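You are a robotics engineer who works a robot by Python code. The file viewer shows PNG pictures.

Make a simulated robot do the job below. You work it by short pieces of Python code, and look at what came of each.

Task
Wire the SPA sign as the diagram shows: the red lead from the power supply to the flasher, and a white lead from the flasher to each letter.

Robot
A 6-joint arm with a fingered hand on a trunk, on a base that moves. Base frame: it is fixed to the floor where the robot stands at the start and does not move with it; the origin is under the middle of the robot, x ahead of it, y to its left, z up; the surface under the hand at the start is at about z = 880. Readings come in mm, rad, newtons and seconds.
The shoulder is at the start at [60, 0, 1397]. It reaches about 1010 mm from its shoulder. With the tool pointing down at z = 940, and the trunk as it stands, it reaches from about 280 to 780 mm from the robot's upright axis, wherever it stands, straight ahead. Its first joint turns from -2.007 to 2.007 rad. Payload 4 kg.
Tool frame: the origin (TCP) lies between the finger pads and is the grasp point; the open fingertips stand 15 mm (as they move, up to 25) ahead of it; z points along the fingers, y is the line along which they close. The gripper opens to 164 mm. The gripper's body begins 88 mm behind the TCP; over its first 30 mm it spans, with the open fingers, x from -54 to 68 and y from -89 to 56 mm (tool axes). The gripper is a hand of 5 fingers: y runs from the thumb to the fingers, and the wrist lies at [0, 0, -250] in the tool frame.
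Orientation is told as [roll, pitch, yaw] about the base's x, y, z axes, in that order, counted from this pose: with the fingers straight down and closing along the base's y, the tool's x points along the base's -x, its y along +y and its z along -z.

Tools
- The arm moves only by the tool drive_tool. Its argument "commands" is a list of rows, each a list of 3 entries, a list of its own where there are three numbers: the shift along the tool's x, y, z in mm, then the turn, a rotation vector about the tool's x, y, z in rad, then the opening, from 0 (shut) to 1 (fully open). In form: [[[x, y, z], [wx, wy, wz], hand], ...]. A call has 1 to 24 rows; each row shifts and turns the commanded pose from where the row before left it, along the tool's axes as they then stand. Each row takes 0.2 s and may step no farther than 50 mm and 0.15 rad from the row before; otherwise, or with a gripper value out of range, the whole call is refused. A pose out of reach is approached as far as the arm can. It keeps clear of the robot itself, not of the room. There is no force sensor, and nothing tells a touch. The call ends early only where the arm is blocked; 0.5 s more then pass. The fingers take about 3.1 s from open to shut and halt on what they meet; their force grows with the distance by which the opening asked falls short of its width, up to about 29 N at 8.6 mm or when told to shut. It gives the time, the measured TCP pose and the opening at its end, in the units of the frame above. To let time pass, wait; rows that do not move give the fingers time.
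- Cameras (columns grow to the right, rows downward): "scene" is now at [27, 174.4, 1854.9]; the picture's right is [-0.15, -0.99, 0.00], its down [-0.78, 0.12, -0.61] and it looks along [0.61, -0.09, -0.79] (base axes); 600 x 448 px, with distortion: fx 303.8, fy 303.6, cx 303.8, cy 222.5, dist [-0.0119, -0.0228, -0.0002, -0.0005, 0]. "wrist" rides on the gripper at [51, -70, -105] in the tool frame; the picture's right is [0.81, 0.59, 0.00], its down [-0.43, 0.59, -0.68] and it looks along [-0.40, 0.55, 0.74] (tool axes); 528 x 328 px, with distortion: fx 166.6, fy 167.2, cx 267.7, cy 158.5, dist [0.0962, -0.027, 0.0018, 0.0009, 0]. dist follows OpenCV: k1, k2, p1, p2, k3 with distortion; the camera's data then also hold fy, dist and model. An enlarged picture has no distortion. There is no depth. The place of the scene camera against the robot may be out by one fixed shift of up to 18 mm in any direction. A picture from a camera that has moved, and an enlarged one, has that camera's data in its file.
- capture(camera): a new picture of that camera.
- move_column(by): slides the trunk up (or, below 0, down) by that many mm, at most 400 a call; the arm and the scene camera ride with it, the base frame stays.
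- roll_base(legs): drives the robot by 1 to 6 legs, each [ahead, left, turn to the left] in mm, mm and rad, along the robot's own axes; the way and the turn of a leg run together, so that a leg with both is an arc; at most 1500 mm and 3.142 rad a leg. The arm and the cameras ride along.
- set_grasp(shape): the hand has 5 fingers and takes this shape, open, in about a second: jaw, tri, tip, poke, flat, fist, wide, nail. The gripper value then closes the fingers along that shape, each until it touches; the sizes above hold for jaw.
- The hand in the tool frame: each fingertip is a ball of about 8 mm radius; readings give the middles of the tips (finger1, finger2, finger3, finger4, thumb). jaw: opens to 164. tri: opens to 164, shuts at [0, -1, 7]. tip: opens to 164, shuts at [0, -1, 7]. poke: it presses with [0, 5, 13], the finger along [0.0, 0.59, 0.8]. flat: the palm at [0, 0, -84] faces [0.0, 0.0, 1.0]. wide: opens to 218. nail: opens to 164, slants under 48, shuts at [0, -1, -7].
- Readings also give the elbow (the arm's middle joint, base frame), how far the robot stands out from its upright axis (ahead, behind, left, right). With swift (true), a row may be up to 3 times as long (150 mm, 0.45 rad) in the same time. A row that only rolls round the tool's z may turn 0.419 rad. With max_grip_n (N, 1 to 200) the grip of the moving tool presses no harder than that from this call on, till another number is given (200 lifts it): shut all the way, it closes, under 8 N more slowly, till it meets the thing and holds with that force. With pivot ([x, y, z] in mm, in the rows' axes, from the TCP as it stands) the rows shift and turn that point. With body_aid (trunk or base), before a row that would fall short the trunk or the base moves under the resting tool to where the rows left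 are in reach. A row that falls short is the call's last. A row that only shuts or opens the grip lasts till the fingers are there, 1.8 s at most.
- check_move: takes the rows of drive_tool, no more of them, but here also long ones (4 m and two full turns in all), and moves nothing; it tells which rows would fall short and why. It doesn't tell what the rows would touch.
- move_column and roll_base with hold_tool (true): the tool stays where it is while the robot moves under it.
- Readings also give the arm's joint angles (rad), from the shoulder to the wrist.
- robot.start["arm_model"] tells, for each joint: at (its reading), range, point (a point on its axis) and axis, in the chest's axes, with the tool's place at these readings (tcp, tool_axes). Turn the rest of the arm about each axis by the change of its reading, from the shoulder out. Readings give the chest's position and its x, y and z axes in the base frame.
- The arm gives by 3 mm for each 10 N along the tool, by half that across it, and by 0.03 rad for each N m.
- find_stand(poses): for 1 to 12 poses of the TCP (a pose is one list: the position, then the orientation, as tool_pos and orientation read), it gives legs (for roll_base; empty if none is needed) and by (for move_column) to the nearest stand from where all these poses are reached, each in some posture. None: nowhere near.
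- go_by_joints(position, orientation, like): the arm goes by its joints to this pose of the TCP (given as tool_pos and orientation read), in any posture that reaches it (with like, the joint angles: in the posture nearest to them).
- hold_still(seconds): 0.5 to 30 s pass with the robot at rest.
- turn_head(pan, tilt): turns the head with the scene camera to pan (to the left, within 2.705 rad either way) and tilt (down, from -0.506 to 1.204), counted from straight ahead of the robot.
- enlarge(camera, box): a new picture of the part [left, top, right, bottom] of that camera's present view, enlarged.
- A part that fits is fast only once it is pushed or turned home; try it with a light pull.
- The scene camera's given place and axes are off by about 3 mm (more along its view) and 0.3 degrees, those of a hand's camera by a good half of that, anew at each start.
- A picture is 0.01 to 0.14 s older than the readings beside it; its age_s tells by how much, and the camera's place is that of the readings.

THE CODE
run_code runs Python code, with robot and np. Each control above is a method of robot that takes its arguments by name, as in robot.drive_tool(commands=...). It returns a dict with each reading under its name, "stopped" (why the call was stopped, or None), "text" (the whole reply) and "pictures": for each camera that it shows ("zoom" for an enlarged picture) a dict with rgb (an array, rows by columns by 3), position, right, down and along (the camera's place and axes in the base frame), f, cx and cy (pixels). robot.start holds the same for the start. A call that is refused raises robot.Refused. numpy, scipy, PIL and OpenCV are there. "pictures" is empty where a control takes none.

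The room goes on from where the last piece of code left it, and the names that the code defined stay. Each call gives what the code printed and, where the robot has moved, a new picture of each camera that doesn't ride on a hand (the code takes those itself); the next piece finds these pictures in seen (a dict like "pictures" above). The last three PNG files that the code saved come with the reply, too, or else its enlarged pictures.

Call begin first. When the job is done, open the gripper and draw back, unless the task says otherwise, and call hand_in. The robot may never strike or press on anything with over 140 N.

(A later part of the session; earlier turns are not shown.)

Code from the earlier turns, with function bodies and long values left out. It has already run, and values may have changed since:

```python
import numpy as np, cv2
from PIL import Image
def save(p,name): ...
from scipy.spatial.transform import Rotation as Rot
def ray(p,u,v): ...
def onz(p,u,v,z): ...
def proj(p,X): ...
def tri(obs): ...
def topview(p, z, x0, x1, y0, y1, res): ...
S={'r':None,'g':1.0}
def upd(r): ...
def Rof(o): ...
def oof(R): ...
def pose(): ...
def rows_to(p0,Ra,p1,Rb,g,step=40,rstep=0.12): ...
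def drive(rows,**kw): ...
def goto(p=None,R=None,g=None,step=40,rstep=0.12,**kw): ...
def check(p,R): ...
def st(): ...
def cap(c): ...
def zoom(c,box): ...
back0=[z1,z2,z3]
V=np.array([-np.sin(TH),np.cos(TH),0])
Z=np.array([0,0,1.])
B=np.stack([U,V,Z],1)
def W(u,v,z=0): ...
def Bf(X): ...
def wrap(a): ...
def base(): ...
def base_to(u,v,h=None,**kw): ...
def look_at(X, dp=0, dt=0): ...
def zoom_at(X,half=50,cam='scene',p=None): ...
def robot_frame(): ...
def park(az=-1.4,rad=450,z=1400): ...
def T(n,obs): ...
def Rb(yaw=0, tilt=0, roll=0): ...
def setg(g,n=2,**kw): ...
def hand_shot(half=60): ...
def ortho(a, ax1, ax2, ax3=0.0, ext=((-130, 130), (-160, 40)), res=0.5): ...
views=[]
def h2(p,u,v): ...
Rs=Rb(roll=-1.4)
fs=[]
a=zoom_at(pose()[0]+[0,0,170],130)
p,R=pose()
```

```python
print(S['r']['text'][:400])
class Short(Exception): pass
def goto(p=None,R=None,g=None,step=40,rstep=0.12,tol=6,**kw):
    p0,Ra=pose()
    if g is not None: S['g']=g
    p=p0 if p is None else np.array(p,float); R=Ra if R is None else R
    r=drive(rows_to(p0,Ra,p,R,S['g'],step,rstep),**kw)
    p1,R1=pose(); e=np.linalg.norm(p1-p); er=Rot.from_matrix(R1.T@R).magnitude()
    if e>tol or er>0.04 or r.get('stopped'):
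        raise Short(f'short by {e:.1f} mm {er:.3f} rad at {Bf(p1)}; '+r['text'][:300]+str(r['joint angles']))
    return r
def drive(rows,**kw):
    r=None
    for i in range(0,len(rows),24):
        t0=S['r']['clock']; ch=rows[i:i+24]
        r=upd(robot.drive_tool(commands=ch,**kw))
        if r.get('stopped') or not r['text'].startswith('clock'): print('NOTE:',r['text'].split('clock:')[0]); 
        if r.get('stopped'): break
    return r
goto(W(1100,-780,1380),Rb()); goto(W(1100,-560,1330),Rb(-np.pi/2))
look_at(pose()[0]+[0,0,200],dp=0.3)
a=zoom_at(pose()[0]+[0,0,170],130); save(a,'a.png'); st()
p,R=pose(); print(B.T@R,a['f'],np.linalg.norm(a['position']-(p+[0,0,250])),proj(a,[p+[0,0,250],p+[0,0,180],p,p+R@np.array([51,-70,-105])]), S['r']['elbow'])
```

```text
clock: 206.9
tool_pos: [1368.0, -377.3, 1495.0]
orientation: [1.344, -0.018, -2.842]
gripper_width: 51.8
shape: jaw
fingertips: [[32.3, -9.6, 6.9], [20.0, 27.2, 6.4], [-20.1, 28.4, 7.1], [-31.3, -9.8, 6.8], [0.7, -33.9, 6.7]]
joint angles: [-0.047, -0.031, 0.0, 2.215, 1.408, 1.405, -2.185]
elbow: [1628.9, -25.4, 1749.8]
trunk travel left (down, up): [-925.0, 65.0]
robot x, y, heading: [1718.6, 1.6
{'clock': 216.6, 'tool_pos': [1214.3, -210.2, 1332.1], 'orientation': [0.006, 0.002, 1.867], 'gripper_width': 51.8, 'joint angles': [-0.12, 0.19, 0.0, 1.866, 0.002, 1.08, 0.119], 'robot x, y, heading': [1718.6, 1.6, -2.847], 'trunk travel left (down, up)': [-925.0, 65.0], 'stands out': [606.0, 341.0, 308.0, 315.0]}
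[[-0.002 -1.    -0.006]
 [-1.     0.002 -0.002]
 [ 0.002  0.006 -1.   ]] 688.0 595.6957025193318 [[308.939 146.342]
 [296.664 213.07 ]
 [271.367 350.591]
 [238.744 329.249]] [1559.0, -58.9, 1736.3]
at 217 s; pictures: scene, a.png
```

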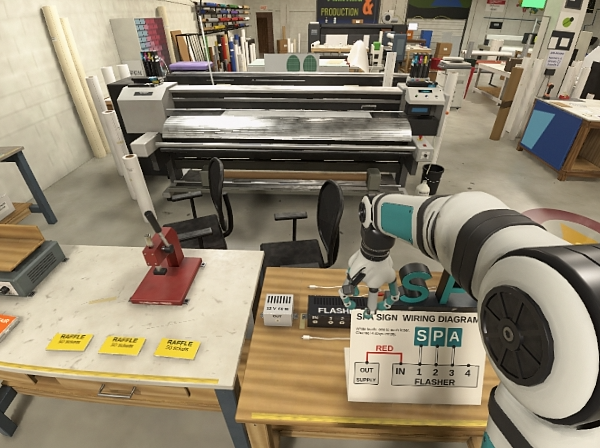

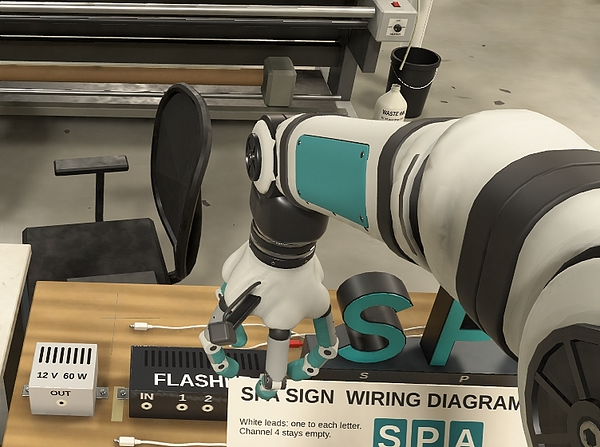

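```python
z=back0[1]
for n,(u,v) in dict(g1top=(347,53),g2top=(532,17),cardTR=(288,40)).items():
    o,w=ray(z,u,v); o=Bf(o); w=Bf(w); nrm=np.array([260,0,150.]); t=(np.array([1118,0,876])-o)@nrm/(w@nrm); print(n,o+t*w)
for n,(u,v,zz) in dict(g2bot=(528,152,880),g2base=(472,84,880),g1base=(306,119,880),footc=(583,160,880),cardB=(249,128,880),signBL=(119,421,878),signBR=(543,312,878),signTL=(113,385,943),signTR=(557,272,943),Abot=(131,368,943),Abot2=(251,337,943),Afront=(121,331,943)).items(): print(n,Bf(onz(z,u,v,zz)))
z=back0[2]
for n,(u,v,zz) in dict(flB1=(157,325,878),flB2=(362,276,878),supB1=(411,262,878),supB2=(490,242,878)).items(): print(n,Bf(onz(z,u,v,zz)))
AZ=np.radians([-18,54,126,198,-90])
def finger_pts(r,az):
    ch=[(r,7,8.5),(r+14.4-0.03*(r-24),-8,10),(r+29-0.3*(r-24),-38,10),(45.7,-92,10.5)]
    out=[]
    for a,b in zip(ch[:-1],ch[1:]):
        for t in np.linspace(0,1,6):
            rr,zz,rad=[a[i]+(b[i]-a[i])*t for i in range(3)]; out.append([rr*np.cos(az),rr*np.sin(az),zz,rad])
    return out
def hand_pts(r=24,splay=False):
    P=[];N=[]
    r=np.broadcast_to(r,5)
    for i,az in enumerate(AZ):
        if splay and i in (0,3):
            q=[[ (45.7+(118-45.7)*t)*np.cos(az),(45.7+(118-45.7)*t)*np.sin(az),-92+82*t,11] for t in np.linspace(0,1,14)]
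        else: q=finger_pts(r[i],az)
        P+=q;N+=[['f1','f2','f3','f4','th'][i]]*len(q)
    for az in np.linspace(0,2*np.pi,15,endpoint=False):
        for rr,zz,rad in [(38,-105,17),(32,-125,15),(22,-150,12),(22,-175,12),(26,-200,12),(26,-225,14)]:
            P.append([rr*np.cos(az),rr*np.sin(az),zz,rad]);N.append('palm')
    for t in np.linspace(0,1,5): P.append([25+30*t,-34-42*t,-135+22*t,9+10*t]);N.append('cam')
    P.append([0,0,-250,52]);N.append('wrist')
    return np.array(P),N
def sd_box(Q,lo,hi):
    d=np.maximum(np.array(lo)-Q,Q-np.array(hi)); return np.linalg.norm(np.maximum(d,0),axis=1)+np.minimum(d.max(1),0)
ENV=dict(table=((500,-910,700),(1185,210,880)),supply=((762,-868,880),(848,-760,945)),flasher=((760,-701,880),(848,-447,945)),
 sign=((700,-385,880),(789,130,946)),letters=((715,-365,946),(770,115,1115)),foot=((930,-566,880),(1124,-142,884)))
def _cardpts():
    P=[]
    for t in np.linspace(0,1,61):
        for v in np.linspace(-564,-144,85): P.append([1124-150*t,v,880+260*t])
    for v in (-470,-238):
        for a in np.linspace(0,1,41):
            for b in np.linspace(0,1,25):
                top=np.array([1000,v,1092]); e=np.array([940+184*b,v,884]); P.append(top*a+e*(1-a))
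    return np.array(P)
from scipy.spatial import cKDTree
CARD=cKDTree(_cardpts())
def shoulder():
    r=S['r']; c=np.array(r['chest position']); ax=np.array(r['chest axes']); return Bf(c+58.5*ax[0])
def arm_pts(wr,sh):
    d=wr-sh; h=np.hypot(d[0],d[1]); L=np.linalg.norm(d); a,b=355.,406.
    if L>a+b: return None
    e=np.array([d[0]/h,d[1]/h,0]); base_ang=np.arctan2(-d[2],h)
    at_w=np.arccos((b*b+L*L-a*a)/(2*b*L)); sl=base_ang+at_w+np.radians(5.4)
    ax=-e*np.cos(sl)+Z*np.sin(sl)
    return np.array([list(wr+ax*s)+[44+s*0.09] for s in np.linspace(30,330,16)]),sl
def clear(p,R,r=24,sh=None,splay=False,show=4,skip=()):
    P,N=hand_pts(r,splay); Rq=B.T@R; Q=np.array(p)+P[:,:3]@Rq.T; rad=P[:,3]; N=list(N)
    if sh is not None:
        ap=arm_pts(np.array(p)+Rq@np.array([0,0,-250.]),np.array(sh,float))
        if ap is None: return [('reach','',-1)]
        Q=np.vstack([Q,ap[0][:,:3]]);rad=np.r_[rad,ap[0][:,3]];N+=['fore']*len(ap[0])
    out=[]
    for k,(lo,hi) in ENV.items():
        if k in skip: continue
        d=sd_box(Q,lo,hi)-rad;i=d.argmin();out.append((k,N[i],round(float(d[i]),1)))
    d=CARD.query(Q)[0]-rad-2;i=d.argmin();out.append(('card',N[i],round(float(d[i]),1)))
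    return sorted(out,key=lambda x:x[2])[:show]
SOCK=dict(OUT=(848,-817,910),IN=(848,-672,910),c1=(848,-612,910),c2=(848,-567,910),c3=(848,-522,910),c4=(848,-477,910),S=(789,-298,910),P=(789,-128,910),A=(789,42,910))
def Rins(tilt,roll=0): return B@Rot.from_euler('x',roll).as_matrix()@Rot.from_euler('y',tilt).as_matrix()@B.T@Rb(-np.pi/2)
for k,rolls in [('c1',(0,0.3)),('c2',(0,0.3,0.45)),('c3',(0,0.3,0.45,0.6)),('S',(0,)),('P',(0,-0.3))]:
  for roll in rolls:
    for tilt in (0.1,0.25):
        R=Rins(tilt,roll); res=[]
        for back in (0,16):
            pin=np.array(SOCK[k])+[22+back,0,0]; p=pin-(B.T@R)@np.array([0,19.4,10])
            res.append(clear(p,R,sh=(1460,SOCK[k][1]-(150 if k[0]=='c' else -50),1450),show=2))
        print(k,roll,tilt,res)
```

```text
g1top [1000.552 -241.195 1079.576]
g2top [1001.094 -486.488 1078.638]
cardTR [ 961.366 -151.369 1147.499]
g2bot [ 960.988 -505.427  880.   ]
g2base [1114.265 -494.152  880.   ]
g1base [1113.164 -238.194  880.   ]
footc [ 925.005 -569.322  880.   ]
cardB [1118.739 -156.009  880.   ]
signBL [708.271 120.324 878.   ]
signBR [ 708.05  -395.511  878.   ]
signTL [711.879 119.971 943.   ]
signTR [ 714.356 -401.121  943.   ]
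Abot [727.448  97.027 943.   ]
Abot2 [729.048 -37.316 943.   ]
Afront [778.564  96.499 943.   ]
flB1 [ 747.819 -461.323  878.   ]
flB2 [ 744.561 -708.448  878.   ]
supB1 [ 746.664 -772.289  878.   ]
supB2 [ 746.808 -875.394  878.   ]
c1 0 0.1 [[('flasher', 'f2', -2.6), ('table', 'th', 20.2)], [('flasher', 'f2', 13.0), ('card', 'wrist', 15.6)]]
c1 0 0.25 [[('card', 'wrist', 1.1), ('flasher', 'f2', 3.5)], [('card', 'wrist', -2.8), ('table', 'th', 13.7)]]
c1 0.3 0.1 [[('flasher', 'f2', -5.0), ('table', 'f1', 15.0)], [('flasher', 'f2', 9.8), ('table', 'f1', 15.0)]]
c1 0.3 0.25 [[('flasher', 'f2', 1.9), ('table', 'f1', 11.2)], [('table', 'f1', 11.2), ('flasher', 'f2', 17.7)]]
c2 0 0.1 [[('flasher', 'f2', -2.6), ('card', 'wrist', 10.6)], [('card', 'wrist', -3.5), ('flasher', 'f2', 13.0)]]
c2 0 0.25 [[('card', 'wrist', -26.8), ('flasher', 'f2', 3.5)], [('card', 'wrist', -35.9), ('foot', 'th', 9.7)]]
c2 0.3 0.1 [[('flasher', 'f2', -5.0), ('table', 'f1', 15.0)], [('flasher', 'f2', 9.8), ('table', 'f1', 15.0)]]
c2 0.3 0.25 [[('flasher', 'f2', 1.9), ('table', 'f1', 11.2)], [('foot', 'th', 10.1), ('table', 'f1', 11.2)]]
c2 0.45 0.1 [[('flasher', 'f2', -6.6), ('table', 'f1', 11.8)], [('flasher', 'f2', 9.4), ('table', 'f1', 11.8)]]
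c2 0.45 0.25 [[('flasher', 'f2', 1.1), ('table', 'f1', 8.2)], [('table', 'f1', 8.2), ('foot', 'th', 10.5)]]
c3 0 0.1 [[('flasher', 'f2', -2.6), ('card', 'wrist', 10.6)], [('card', 'wrist', -3.5), ('flasher', 'f2', 13.0)]]
c3 0 0.25 [[('card', 'wrist', -26.9), ('flasher', 'f2', 3.5)], [('card', 'wrist', -36.1), ('foot', 'th', 9.7)]]
c3 0.3 0.1 [[('flasher', 'f2', -5.0), ('table', 'f1', 15.0)], [('card', 'wrist', 2.6), ('flasher', 'f2', 9.8)]]
c3 0.3 0.25 [[('card', 'wrist', -16.1), ('flasher', 'f2', 1.9)], [('card', 'wrist', -22.0), ('foot', 'th', 10.1)]]
c3 0.45 0.1 [[('flasher', 'f2', -6.6), ('table', 'f1', 11.8)], [('flasher', 'f2', 9.4), ('table', 'f1', 11.8)]]
c3 0.45 0.25 [[('flasher', 'f2', 1.1), ('table', 'f1', 8.2)], [('table', 'f1', 8.2), ('foot', 'th', 10.5)]]
c3 0.6 0.1 [[('flasher', 'f2', -6.6), ('table', 'f1', 8.9)], [('table', 'f1', 8.9), ('flasher', 'f2', 9.4)]]
c3 0.6 0.25 [[('flasher', 'f2', 1.1), ('table', 'f1', 5.5)], [('table', 'f1', 5.5), ('foot', 'f1', 6.3)]]
S 0 0.1 [[('sign', 'f2', -2.9), ('letters', 'f2', 12.4)], [('sign', 'f2', 12.6), ('table', 'th', 20.2)]]
S 0 0.25 [[('sign', 'f2', 3.2), ('table', 'th', 13.7)], [('card', 'wrist', 12.1), ('table', 'th', 13.7)]]
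P 0 0.1 [[('sign', 'f2', -2.9), ('letters', 'f2', 12.4)], [('sign', 'f2', 12.6), ('table', 'th', 20.2)]]
P 0 0.25 [[('sign', 'f2', 3.2), ('table', 'th', 13.7)], [('table', 'th', 13.7), ('card', 'wrist', 14.0)]]
P -0.3 0.1 [[('sign', 'f3', -5.7), ('letters', 'f2', 12.4)], [('sign', 'f3', 9.6), ('table', 'f4', 15.0)]]
P -0.3 0.25 [[('sign', 'f3', 1.9), ('table', 'f4', 11.2)], [('table', 'f4', 11.2), ('sign', 'f3', 17.5)]]
at 217 s; pictures: none, as the robot has not moved
```

```python
ENV['letters']=((725,-365,946),(782,115,1115)); ENV['flasher']=((750,-701,880),(848,-447,945)); ENV['supply']=((750,-868,880),(848,-760,945)); ENV['sign']=((712,-388,880),(789,130,946))
def _cardpts():
    P=[]
    for t in np.linspace(0,1,61):
        for v in np.linspace(-564,-144,85): P.append([1122-152*t,v,880+262*t])
    for v in (-484,-232):
        for a in np.linspace(0,1,41):
            for b in np.linspace(0,1,25):
                top=np.array([1002,v,1085]); e=np.array([950+174*b,v,884]); P.append(top*a+e*(1-a))
    return np.array(P)
CARD=cKDTree(_cardpts())
base_to(1550,60,np.pi)
p=Bf(pose()[0]); print(p)
goto(W(1000,80,1300),Rb(-np.pi/2)); goto(W(1000,80,1290),Rb(-np.pi*0.999)); st()
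setg(0.45)
print(clear([905,90,960],Rb(np.pi),45,shoulder()))
goto(W(915,90,1150),Rb(np.pi)); goto(W(905,85,945),Rb(np.pi),step=30); st()
look_at(W(900,100,890),dp=0.35)
w=cap('wrist'); save(w,'a.png')
def big(z,name,s=2):
    Image.fromarray(cv2.resize(np.asarray(z['rgb']),None,fx=s,fy=s,interpolation=cv2.INTER_CUBIC)).save(name)
z=zoom_at(W(900,120,886),44,'wrist',w); big(z,'b.png'); zA=z
save(zoom_at(W(900,100,910),50),'c.png')
```

```text
base [1547.081   63.67     3.136]
[1006.528    6.354 1331.7  ]
{'clock': 224.7, 'tool_pos': [934.2, 371.6, 1287.8], 'orientation': [-0.003, -0.008, 0.299], 'gripper_width': 51.8, 'joint angles': [0.031, 0.253, 0.0, 1.902, 0.002, 0.991, 1.534], 'robot x, y, heading': [1460.2, 515.1, -2.849], 'trunk travel left (down, up)': [-926.0, 64.0], 'stands out': [619.0, 330.0, 320.0, 308.0]}
[('letters', 'f1', 48.6), ('sign', 'f1', 54.0), ('table', 'f1', 64.5), ('foot', 'th', 184.1)]
{'clock': 229.2, 'tool_pos': [839.9, 346.2, 945.3], 'orientation': [-0.002, 0.002, 0.299], 'gripper_width': 72.9, 'joint angles': [0.035, 1.11, 0.0, 1.48, 0.009, 0.546, 1.522], 'robot x, y, heading': [1460.2, 515.1, -2.849], 'trunk travel left (down, up)': [-926.0, 64.0], 'stands out': [720.0, 330.0, 320.0, 308.0]}
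at 231 s; pictures: scene, a.png, b.png, c.png
```

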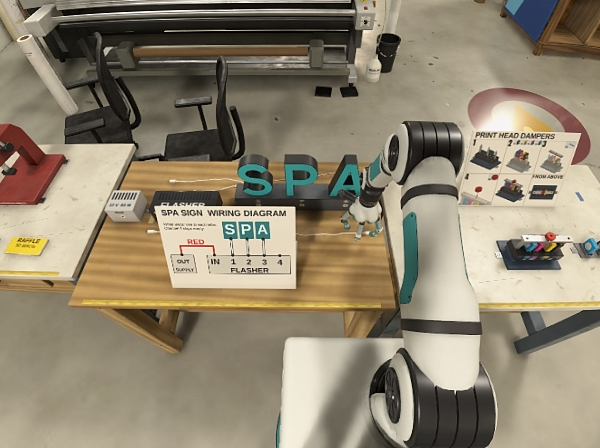

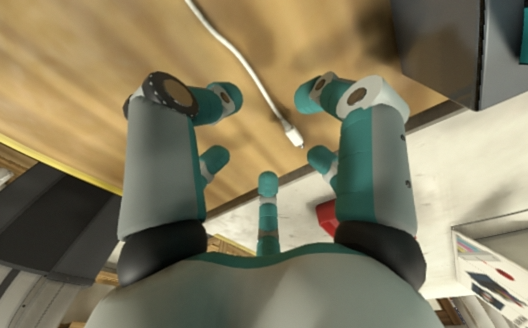

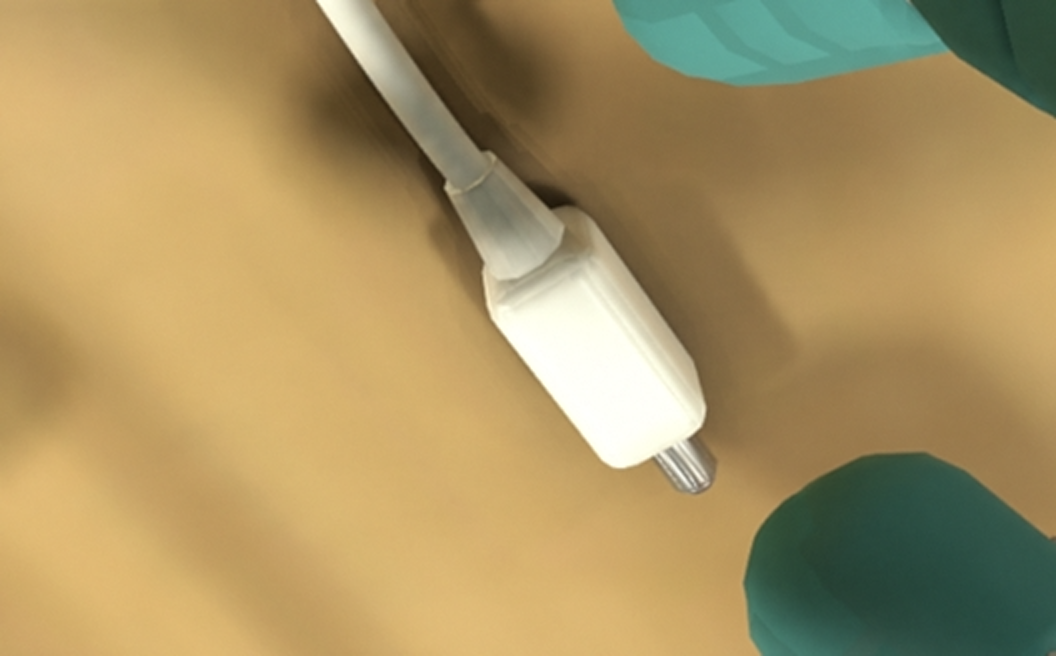

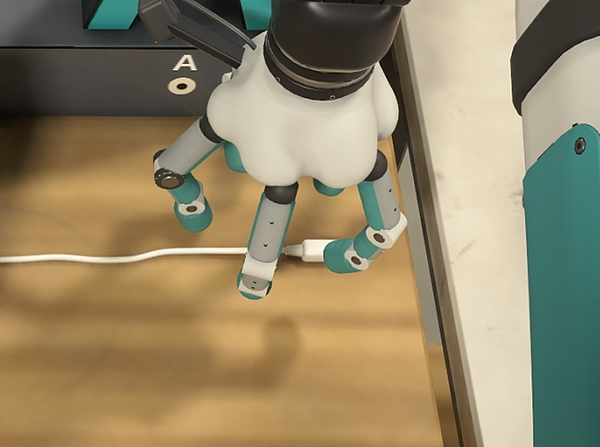

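```python
from scipy.optimize import least_squares
from scipy.spatial import ConvexHull
_k=np.arange(200)+0.5; _ph=np.arccos(1-2*_k/200); _th=np.pi*(1+5**0.5)*_k
SPH=np.stack([np.cos(_th)*np.sin(_ph),np.sin(_th)*np.sin(_ph),np.cos(_ph)],1)
SPH=np.vstack([SPH,np.eye(3),-np.eye(3)])
_a=np.linspace(0,2*np.pi,32,endpoint=False)
def ring(x,r): return np.stack([np.full(32,x),r*np.cos(_a),r*np.sin(_a)],1)
DIM=dict(L=26.,Wd=12.,H=12.,b=2.,pl=10.,pr=2.6,bl=10.,br0=4.2,br1=2.7)
def plug_parts(D):
    # plug frame: origin at the middle of the front face, x toward the pin tip
    h=np.array([D['L']/2,D['Wd']/2,D['H']/2])-D['b']
    body=np.sign(SPH+1e-9)*h+SPH*D['b']; ext=[]
    for sx in (-1,1):
        for sy in (-1,1):
            for sz in (-1,1):
                s=np.array([sx,sy,sz]); ext+= [s*h+s*e*D['b'] for e in np.eye(3)]
    body=np.vstack([body,ext])-[D['L']/2,0,0]
    pin=np.vstack([ring(0,D['pr']),ring(D['pl']-1.2,D['pr']),ring(D['pl'],D['pr']-1.2)])
    boot=np.vstack([ring(-D['L'],D['br0']),ring(-D['L']-D['bl'],D['br1'])])
    return dict(body=body,pin=pin,boot=boot)
def hull2(p,X):
    uv=proj(p,X); return uv[ConvexHull(uv).vertices]
def sdist(Hh,pts):
    a=Hh;b=np.roll(Hh,-1,0);e=b-a;Ln=np.linalg.norm(e,axis=1)+1e-12
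    d=pts[:,None]-a[None]; t=np.clip((d*e).sum(2)/Ln**2,0,1)
    dist=np.linalg.norm(d-t[...,None]*e,axis=2).min(1)
    inside=((e[None,:,0]*d[...,1]-e[None,:,1]*d[...,0])>=0).all(1)
    return np.where(inside,-dist,dist)
def un2(pts,s=2): return (np.array(pts,float)+0.5)/s-0.5
def plug_res(p,o,Rp,C,D):
    parts=plug_parts(D); out=[]
    for k,pts in C.items(): out.append(sdist(hull2(p,o+parts[k]@Rp.T),pts))
    return np.concatenate(out)
def draw_plug(p,o,Rp,D=None,s=2,im=None,col=(255,0,0)):
    if im is None: im=cv2.resize(np.asarray(p['rgb']),None,fx=s,fy=s,interpolation=cv2.INTER_CUBIC)
    for k,X in plug_parts(D or DIM).items():
        Hh=(hull2(p,o+X@Rp.T)+0.5)*s-0.5; cv2.polylines(im,[np.round(Hh*16).astype(np.int32)],True,col,1,cv2.LINE_AA,4)
    return im
C1=dict(body=un2([(283,250),(286,222),(375,134),(395,140),(410,155),(480,270),(553,390),(559,420),(553,440),(480,503),(466,507),(448,497),(370,383),(290,268)]),
 pin=un2([(499,497),(540,556),(555,568),(570,571),(584,560),(586,535),(548,462)]),boot=un2([(217,72),(287,208),(269,22),(364,136)]))
C2=dict(body=un2([(484,275),(487,308),(540,378),(598,452),(615,467),(630,467),(697,433),(706,410),(696,365),(640,286),(590,215),(575,206),(555,208)]),
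 pin=un2([(655,459),(677,488),(695,494),(711,487),(717,463),(698,437)]),boot=un2([(445,186),(484,265),(494,153),(553,208)]))
keys=list(DIM)
def Rz(a): return Rot.from_euler('z',a).as_matrix()
def f(x):
    D=dict(zip(keys,x[6:])); zc=880+D['H']/2
    return np.r_[plug_res(views[2],W(x[0],x[1],zc),B@Rz(x[2]),C1,D),plug_res(zA,W(x[3],x[4],zc),B@Rz(x[5]),C2,D)]
s=least_squares(f,[898,-719,-np.pi/2,900,135,np.pi/2]+[DIM[k] for k in keys],diff_step=None,x_scale=[1,1,.03,1,1,.03]+[1]*9)
print(s.x,np.sqrt((s.fun**2).mean())); D=dict(zip(keys,s.x[6:])); print(D); zc=880+D['H']/2
x=s.x
Image.fromarray(draw_plug(views[2],W(x[0],x[1],zc),B@Rz(x[2]),D)).save('a.png')
Image.fromarray(draw_plug(zA,W(x[3],x[4],zc),B@Rz(x[5]),D)).save('b.png')
```

```text
[ 897.739 -719.523   -1.573  895.524  138.277    1.575   25.703   11.752   11.724    2.742    9.273    2.415   10.036    4.158    2.791] 0.5662281508980735
{'L': np.float64(25.70281642217334), 'Wd': np.float64(11.75228483472742), 'H': np.float64(11.72424830748219), 'b': np.float64(2.74219620621431), 'pl': np.float64(9.27280158004621), 'pr': np.float64(2.4149401769910184), 'bl': np.float64(10.036418835501715), 'br0': np.float64(4.157836539806027), 'br1': np.float64(2.7911493095192434)}
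at 231 s; pictures: a.png, b.png
```

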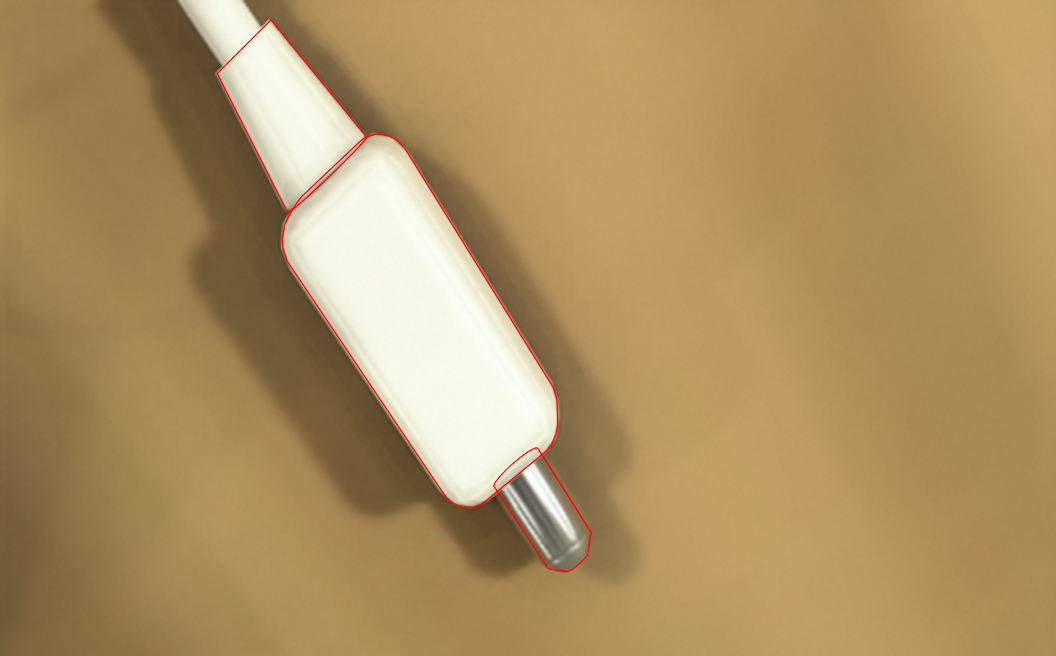

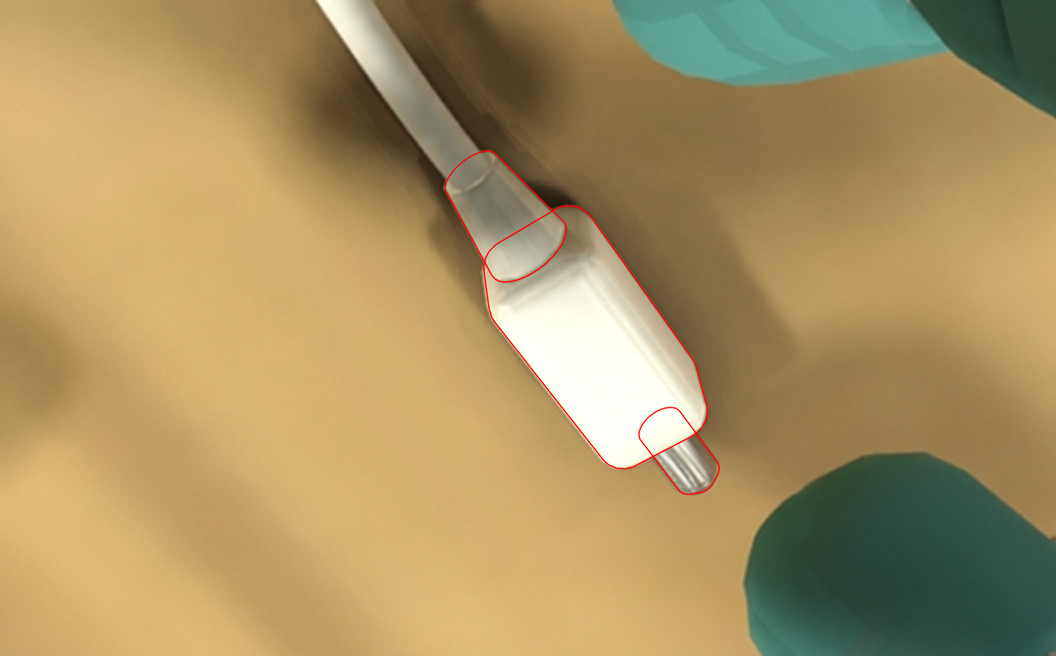

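```python
DIM=dict(L=26.,Wd=11.9,H=11.9,b=2.75,pl=9.4,pr=2.45,bl=10.15,br0=4.2,br1=2.8)
def tool_zoom(pt=(0,25,9),half=44):
    p,R=pose(); w=cap('wrist'); z=zoom_at(p+R@np.array(pt,float),half,'wrist',w); z['tool']=(p,R); z['tips']=S['r']['fingertips']; return z
def tips(): print('w',S['r']['gripper_width'],'tips',S['r']['fingertips'],'tcp',Bf(pose()[0]).round(1))
setg(0.29)
goto(W(895.5,98,915),Rb(np.pi),step=15); tips()
goto(W(895.5,98,897),Rb(np.pi),step=5); tips()
z=tool_zoom(half=60); Image.fromarray(draw_plug(z,W(895.5,138.3,886),B@Rz(np.pi/2))).save('a.png')
save(zoom_at(W(900,100,900),50),'b.png')
```

```text
w 46.7 tips [[31.3, -10.0, 7.4], [18.1, 25.6, 7.1], [-18.8, 26.5, 6.8], [-29.4, -10.1, 7.1], [0.1, -32.4, 6.6]] tcp [895.5  99.  914.4]
w 46.8 tips [[31.3, -10.0, 7.4], [18.1, 25.6, 7.1], [-18.8, 26.5, 6.8], [-29.4, -10.1, 7.1], [0.6, -31.9, 6.9]] tcp [894.9  97.9 898. ]
at 235 s; pictures: scene, a.png, b.png
```

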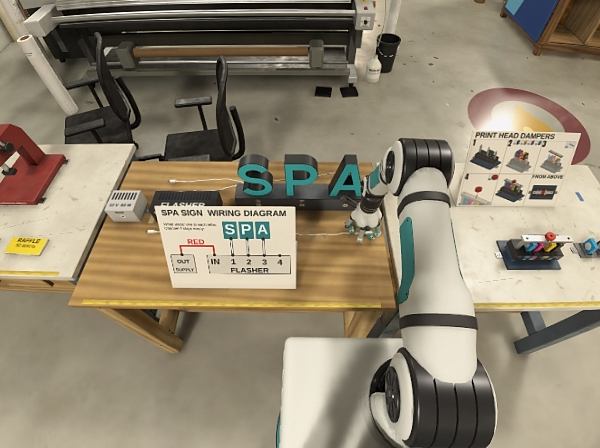

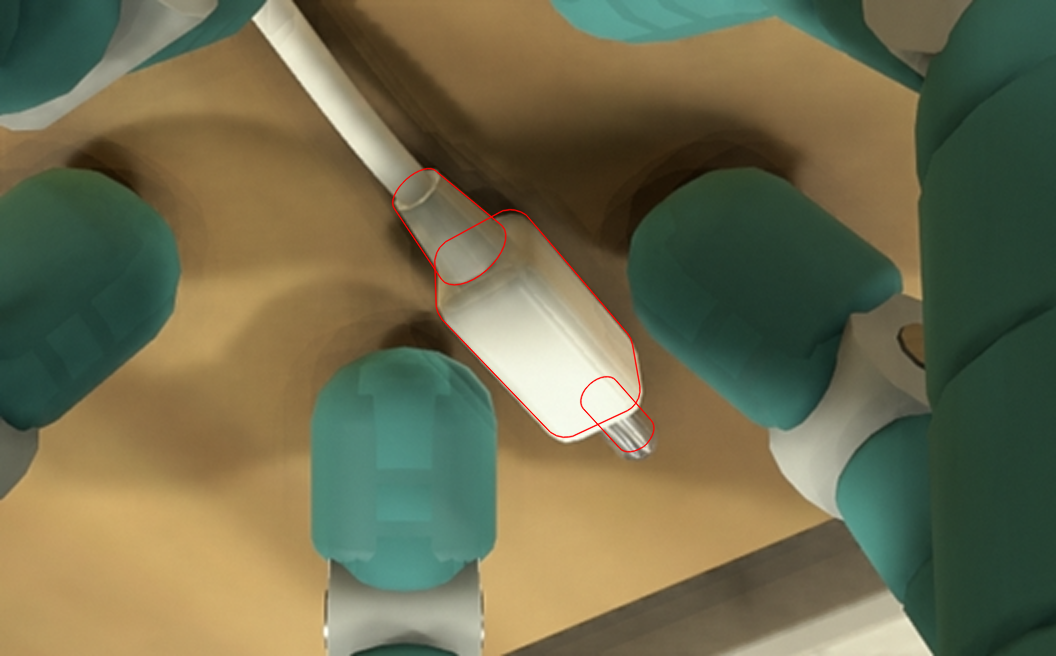

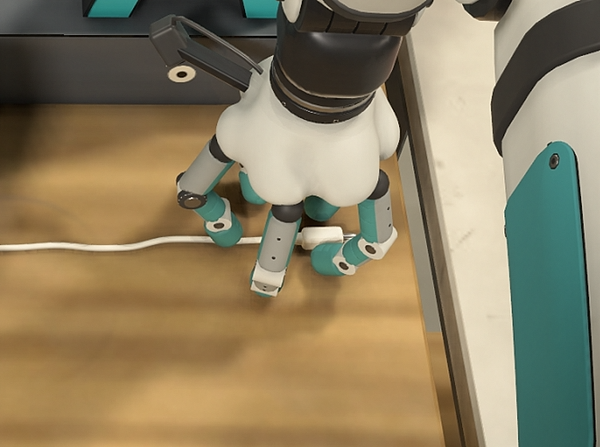

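```python
def draw_tips(z,im,tp=None,s=2,col=(255,255,0)):
    p,R=z['tool']
    for t in (z['tips'] if tp is None else tp):
        X=p+R@np.array(t,float)
        Hh=(hull2(z,X+8*SPH)+0.5)*s-0.5; cv2.polylines(im,[np.round(Hh*16).astype(np.int32)],True,col,1,cv2.LINE_AA,4)
    return im
def up(z,s=2): return cv2.resize(np.asarray(z['rgb']),None,fx=s,fy=s,interpolation=cv2.INTER_CUBIC)
r=(46.7+16)/2
nom=[[r*np.cos(a),r*np.sin(a),7] for a in AZ]
p,R=z['tool']; print(R.T@(z['position']-p),R.T@z['right'],R.T@z['down'],R.T@z['along'])
print((proj(z,[p+R@np.array(t) for t in nom])+0.5)*2-0.5)
Image.fromarray(draw_tips(z,up(z),nom)).save('a.png')
zcal=z
r=setg(0.17,3,max_grip_n=10); tips()
z=tool_zoom(half=60); Image.fromarray(draw_plug(z,W(895.5,138.3,886),B@Rz(np.pi/2))).save('b.png')
save(zoom_at(W(900,100,900),50),'c.png')
```

```text
[  51.195  -69.921 -105.085] [0.809 0.588 0.   ] [-0.431  0.594 -0.679] [-0.399  0.55   0.734]
[[613.822 -49.713]
 [692.619 266.345]
 [395.713 415.315]
 [ 98.271 266.3  ]
 [175.893 -49.736]]
w 27.3 tips [[18.5, -7.3, 6.5], [11.4, 14.5, 6.0], [-11.2, 16.9, 4.7], [-18.3, -5.9, 6.1], [-0.2, -18.5, 4.7]] tcp [894.2  98.8 896.7]
at 237 s; pictures: scene, a.png, b.png, c.png
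```

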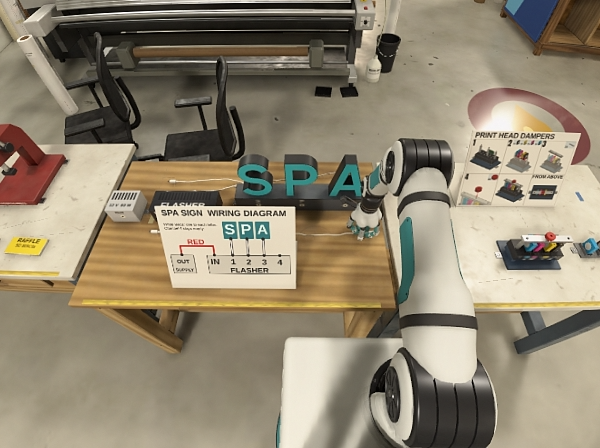

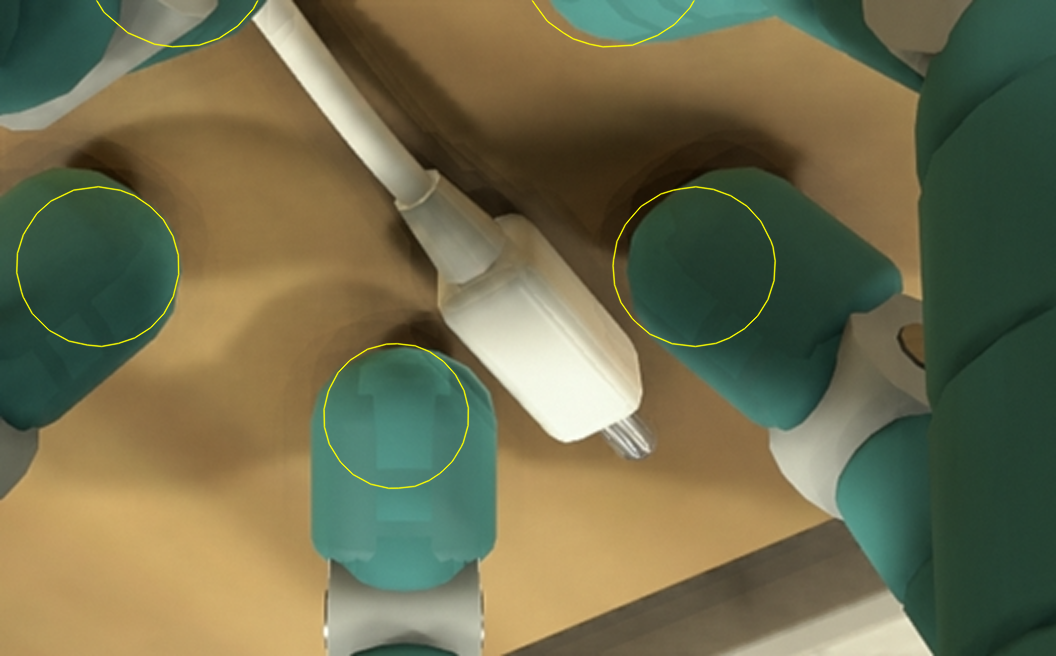

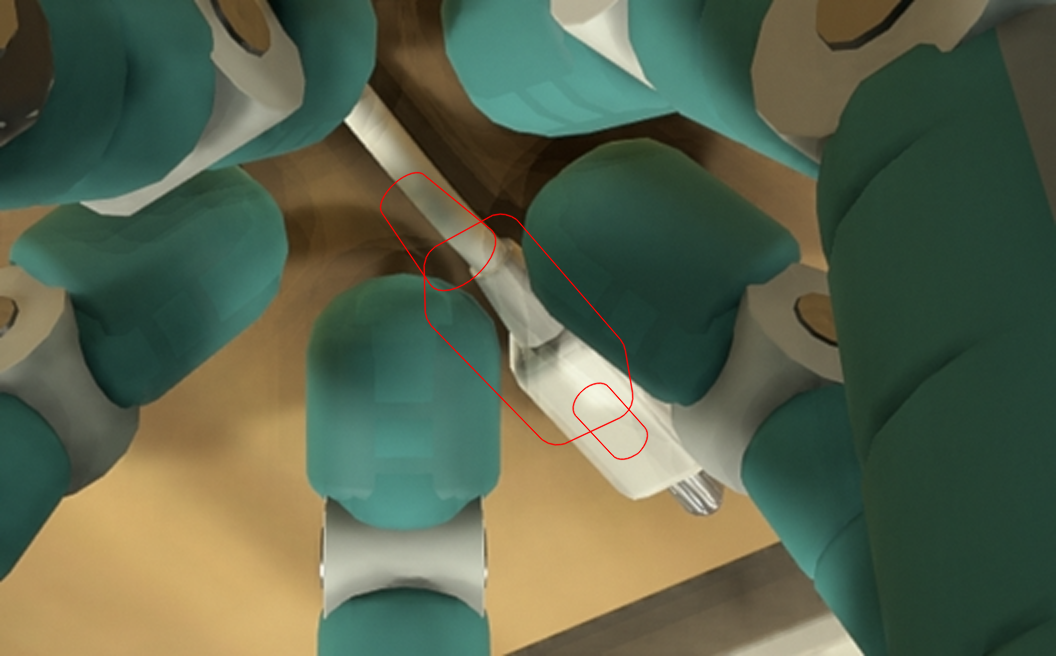

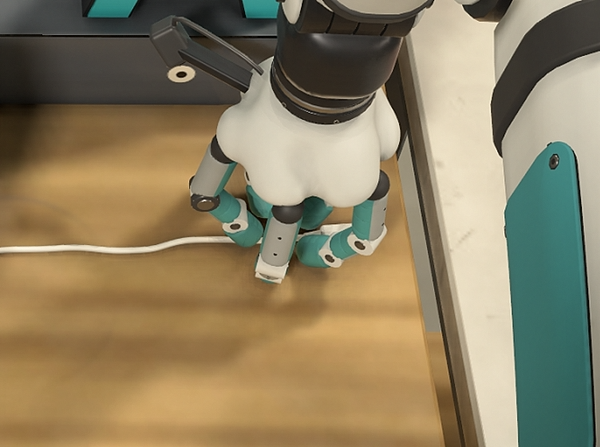

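```python
r=setg(0.12,2,max_grip_n=25); tips()
z=tool_zoom(half=60); big(z,'a.png')
p,R=pose(); goto(p+[0,0,30],step=8); tips()
z=tool_zoom(half=60); big(z,'b.png')
save(zoom_at(W(900,100,920),50),'c.png')
```

```text
w 20.1 tips [[16.0, -4.9, 5.6], [10.7, 13.1, 5.5], [-9.9, 13.2, 5.7], [-15.1, -5.4, 6.1], [-0.4, -15.9, 4.6]] tcp [894.6  98.9 896.9]
w 20.0 tips [[17.1, -5.7, 7.4], [10.3, 14.3, 6.5], [-10.5, 13.8, 6.2], [-16.9, -6.2, 6.7], [0.3, -18.5, 7.2]] tcp [895.4  99.1 926.6]
at 240 s; pictures: scene, a.png, b.png, c.png
```

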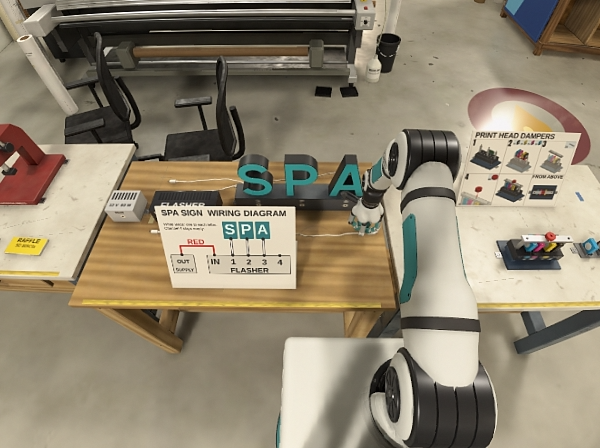

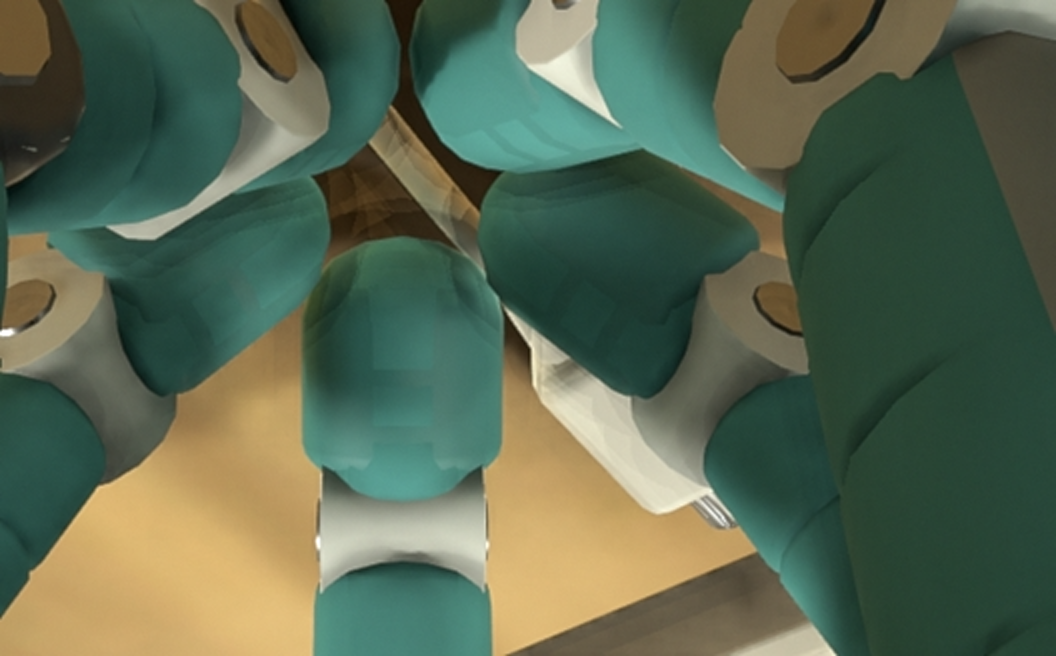

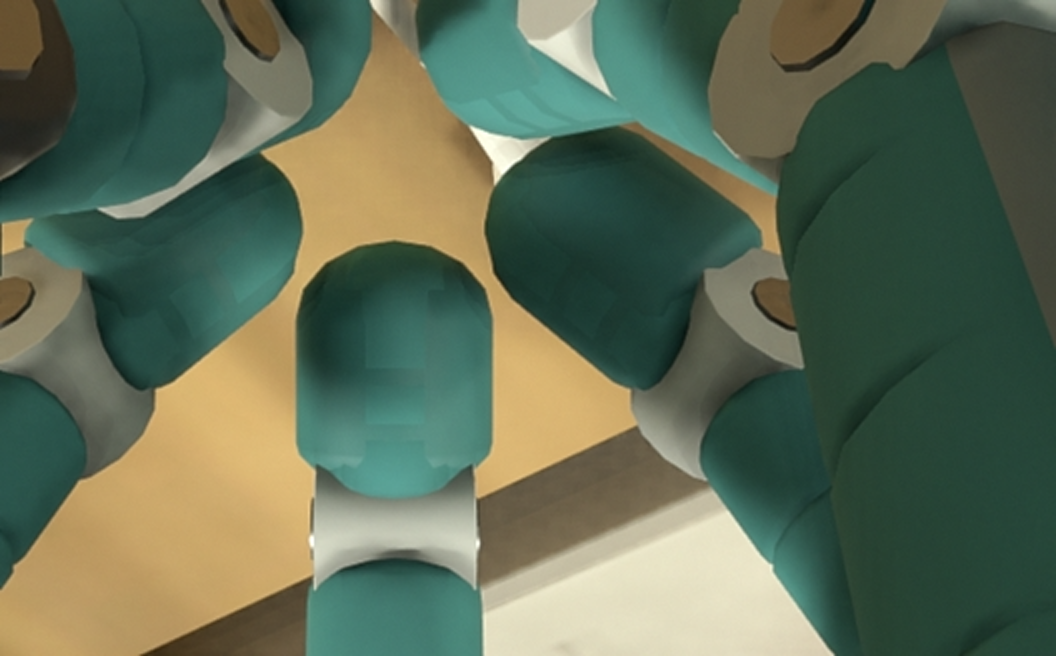

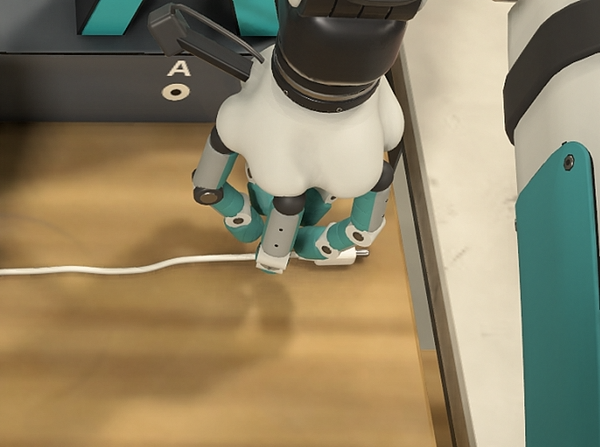

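```python
from scipy.ndimage import map_coordinates, gaussian_filter, binary_dilation
def teal_mask(rgb):
    a=np.asarray(rgb).astype(float); return binary_dilation((a[...,1]>a[...,0]*1.12+4)&(a[...,2]>a[...,0]*1.02),iterations=2)
def sil_samples(p,o,Rp,step=4):
    parts=plug_parts(DIM); Hs={k:hull2(p,o+X@Rp.T) for k,X in parts.items()}; out=[]
    for k,Hh in Hs.items():
        cl=np.vstack([Hh,Hh[:1]]); s=np.r_[0,np.cumsum(np.linalg.norm(np.diff(cl,axis=0),axis=1))]
        ss=np.arange(0,s[-1],step); f=lambda q:np.stack([np.interp(q%s[-1],s,cl[:,0]),np.interp(q%s[-1],s,cl[:,1])],1)
        P=f(ss); t=f(ss+1)-f(ss-1); t/=np.linalg.norm(t,axis=1)[:,None]; n=np.stack([t[:,1],-t[:,0]],1)
        ok=np.ones(len(P),bool)
        for k2,H2 in Hs.items():
            if k2!=k: ok&=sdist(H2,P)>2
        if k=='boot':
            c=hull2(p,o+np.vstack([ring(-36,2.3),ring(-50,2.6)])@Rp.T); ok&=sdist(c,P)>1.5
        out+=[(k,a,b) for a,b in zip(P[ok],n[ok])]
    return out
def edges(p,o,Rp,rng):
    rgb=np.asarray(p['rgb']).astype(np.float32); lab=cv2.cvtColor(rgb/255,cv2.COLOR_RGB2Lab)*np.array([1,1.5,2.0],np.float32)
    lab=gaussian_filter(lab,(0.8,0.8,0)); tm=teal_mask(rgb); Hh,Ww=tm.shape
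    ts=np.arange(-rng,rng+0.01,0.25); C={}
    for k,P,n in sil_samples(p,o,Rp):
        Q=P+ts[:,None]*n
        if Q.min()<2 or Q[:,0].max()>Ww-3 or Q[:,1].max()>Hh-3: continue
        if tm[int(round(P[1])),int(round(P[0]))]: continue
        tv=np.array([-n[1],n[0]])
        prof=np.mean([np.stack([map_coordinates(lab[...,c],[(Q+j*tv)[:,1],(Q+j*tv)[:,0]],order=1) for c in range(3)],1) for j in (-1.5,0,1.5)],0)
        g=np.linalg.norm(np.gradient(prof,axis=0),axis=1)*4
        g[tm[np.round(Q[:,1]).astype(int),np.round(Q[:,0]).astype(int)]]=0
        gw=np.minimum(g,g**0.6*2)*np.exp(-0.5*(ts/(rng*0.9))**2); i=gw.argmax()
        if g[i]>1.8 and 0<i<len(ts)-1 and g[i-1]>0 and g[i+1]>0: C.setdefault(k,[]).append(Q[i])
    return {k:np.array(v) for k,v in C.items()}
def fit_plug(ps,posefn,x0,scale,prior=None,rngs=(12,8,5,3,2)):
    x=np.array(x0,float); ps=ps if isinstance(ps,list) else [ps]
    for rng in rngs:
        Cs=[edges(p,*posefn(x),rng) for p in ps]
        def f(y):
            r=[plug_res(p,*posefn(y),C,DIM) for p,C in zip(ps,Cs) if C]
            if prior is not None: r.append(prior(y))
            return np.concatenate(r)
        s=least_squares(f,x,x_scale=scale,loss='cauchy',f_scale=max(0.6,rng/5),max_nfev=25); x=s.x
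    n=sum(len(v) for C in Cs for v in C.values())
    return x,Cs,(n,float(np.median(np.abs(s.fun))))
def table_pose(x): return W(x[0],x[1],886),B@Rz(x[2])
def show_fit(p,o,Rp,C,name):
    im=draw_plug(p,o,Rp)
    for v in C.values():
        for q in v: cv2.circle(im,(int(round(q[0]*2+0.5)),int(round(q[1]*2+0.5))),1,(0,0,255),-1)
    Image.fromarray(im).save(name)
def fit_table(z,x0,name='a.png',**kw):
    x,Cs,q=fit_plug(z,table_pose,x0,[1,1,0.04],**kw); show_fit(z,*table_pose(x),Cs[0],name); print('plug',x,q); return x
setg(0.4,max_grip_n=200); goto(W(895,112,925),Rb(np.pi))
z=tool_zoom((0,25,39),half=50)
xp=fit_table(z,[895.5,154,np.pi/2],rngs=(20,12,8,5,3,2))
```

```text
plug [893.101 150.139   1.603] (107, 0.2585379622419536)
at 242 s; pictures: scene, a.png
```

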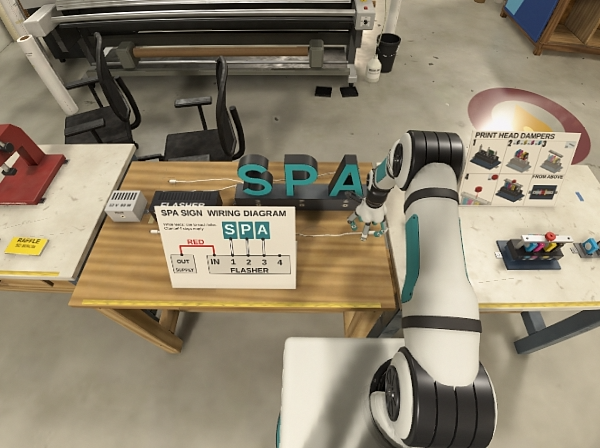

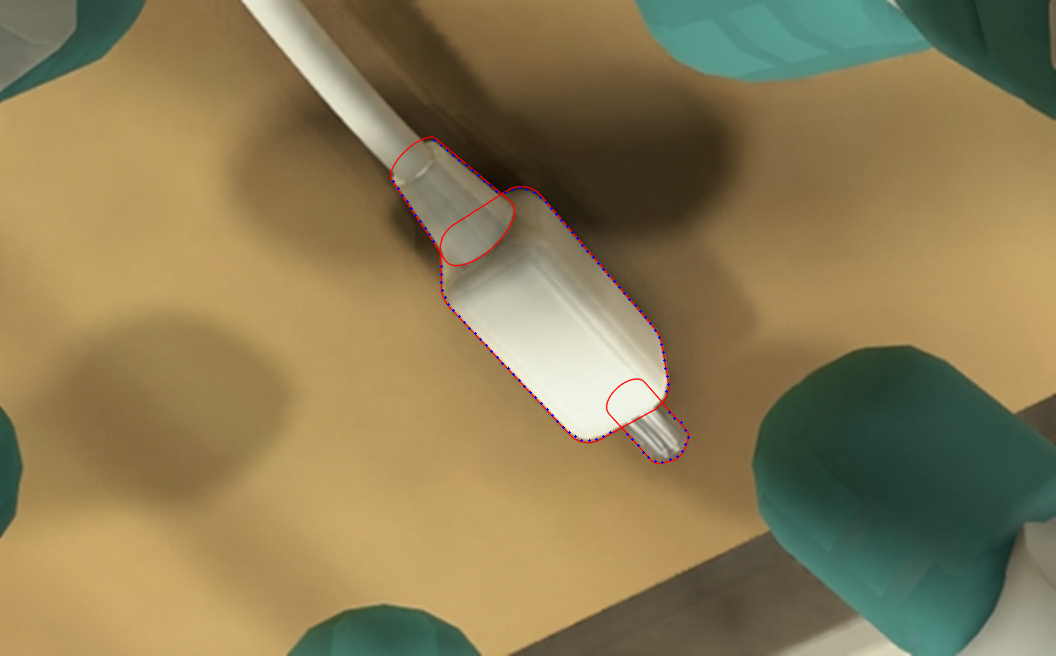

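```python
def Rgr(head,tilt=0,roll=0):
    # tool y along bench heading 'head'; tilt>0 leans the wrist back (toward -y)
    return B@Rz(head-np.pi)@B.T@Rins(tilt,roll)
def grasp_pose(x,back,zt,yawoff=0,ypair=19.4,tilt=0):
    d=np.array([np.cos(x[2]),np.sin(x[2]),0]); pin=np.array([x[0],x[1],0])-back*d
    R=Rgr(x[2]+yawoff,tilt); q=pin-(B.T@R)@np.array([0,ypair,7]); q[2]=zt
    return B@q,R
def tipshift(a,b):
    # mean change of the teal mask between two wrist pictures
    return int((teal_mask(a['rgb'])^teal_mask(b['rgb'])).sum())
setg(0.25)
p,R=grasp_pose(xp,17,910); goto(p,R,step=10); ref=tool_zoom(half=60); tips()
box=None
for zt in (904,902,900.5,899,897.5):
    p,R=grasp_pose(xp,17,zt); goto(p,R); z=tool_zoom(half=60); print(zt,tipshift(ref,z),z['cx']-ref['cx'],z['cy']-ref['cy']); tips()
    Image.fromarray(draw_plug(z,*table_pose(xp))).save(f'z{zt}.png')
```

```text
w 40.7 tips [[26.2, -8.9, 6.9], [16.3, 23.3, 7.2], [-16.6, 22.9, 6.4], [-27.4, -9.2, 7.1], [0.2, -28.1, 6.5]] tcp [894.6 111.8 908.7]
904 6239 0.0 -4.5
w 40.7 tips [[26.2, -8.9, 6.9], [16.3, 23.3, 7.2], [-16.6, 22.9, 6.4], [-27.4, -9.2, 7.1], [0.2, -28.1, 6.5]] tcp [894.9 114.7 903.8]
902 5878 -4.099999999999994 0.0
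w 40.7 tips [[26.2, -8.9, 6.9], [16.3, 23.3, 7.2], [-16.6, 22.9, 6.4], [-27.4, -9.2, 7.1], [0.2, -28.1, 6.5]] tcp [894.2 114.5 903.1]
900.5 7052 -4.699999999999989 -2.3000000000000114
w 40.4 tips [[26.2, -8.9, 6.9], [16.3, 23.3, 7.2], [-16.6, 22.9, 6.4], [-27.4, -9.2, 7.1], [0.2, -28.1, 6.5]] tcp [894.5 112.9 899.3]
899 7085 -4.699999999999989 -2.3000000000000114
w 40.4 tips [[26.2, -8.9, 6.9], [16.3, 23.3, 7.2], [-16.6, 22.9, 6.4], [-27.4, -9.2, 7.1], [0.2, -28.1, 6.5]] tcp [894.5 112.9 899.3]
897.5 14797 -9.299999999999983 -6.699999999999989
w 40.5 tips [[26.2, -8.9, 6.9], [16.3, 23.3, 7.2], [-16.6, 22.9, 6.4], [-27.4, -9.2, 7.1], [0.2, -28.1, 6.5]] tcp [893.5 114.1 898.7]
at 247 s; pictures: scene, z900.5.png, z899.png, z897.5.png
```

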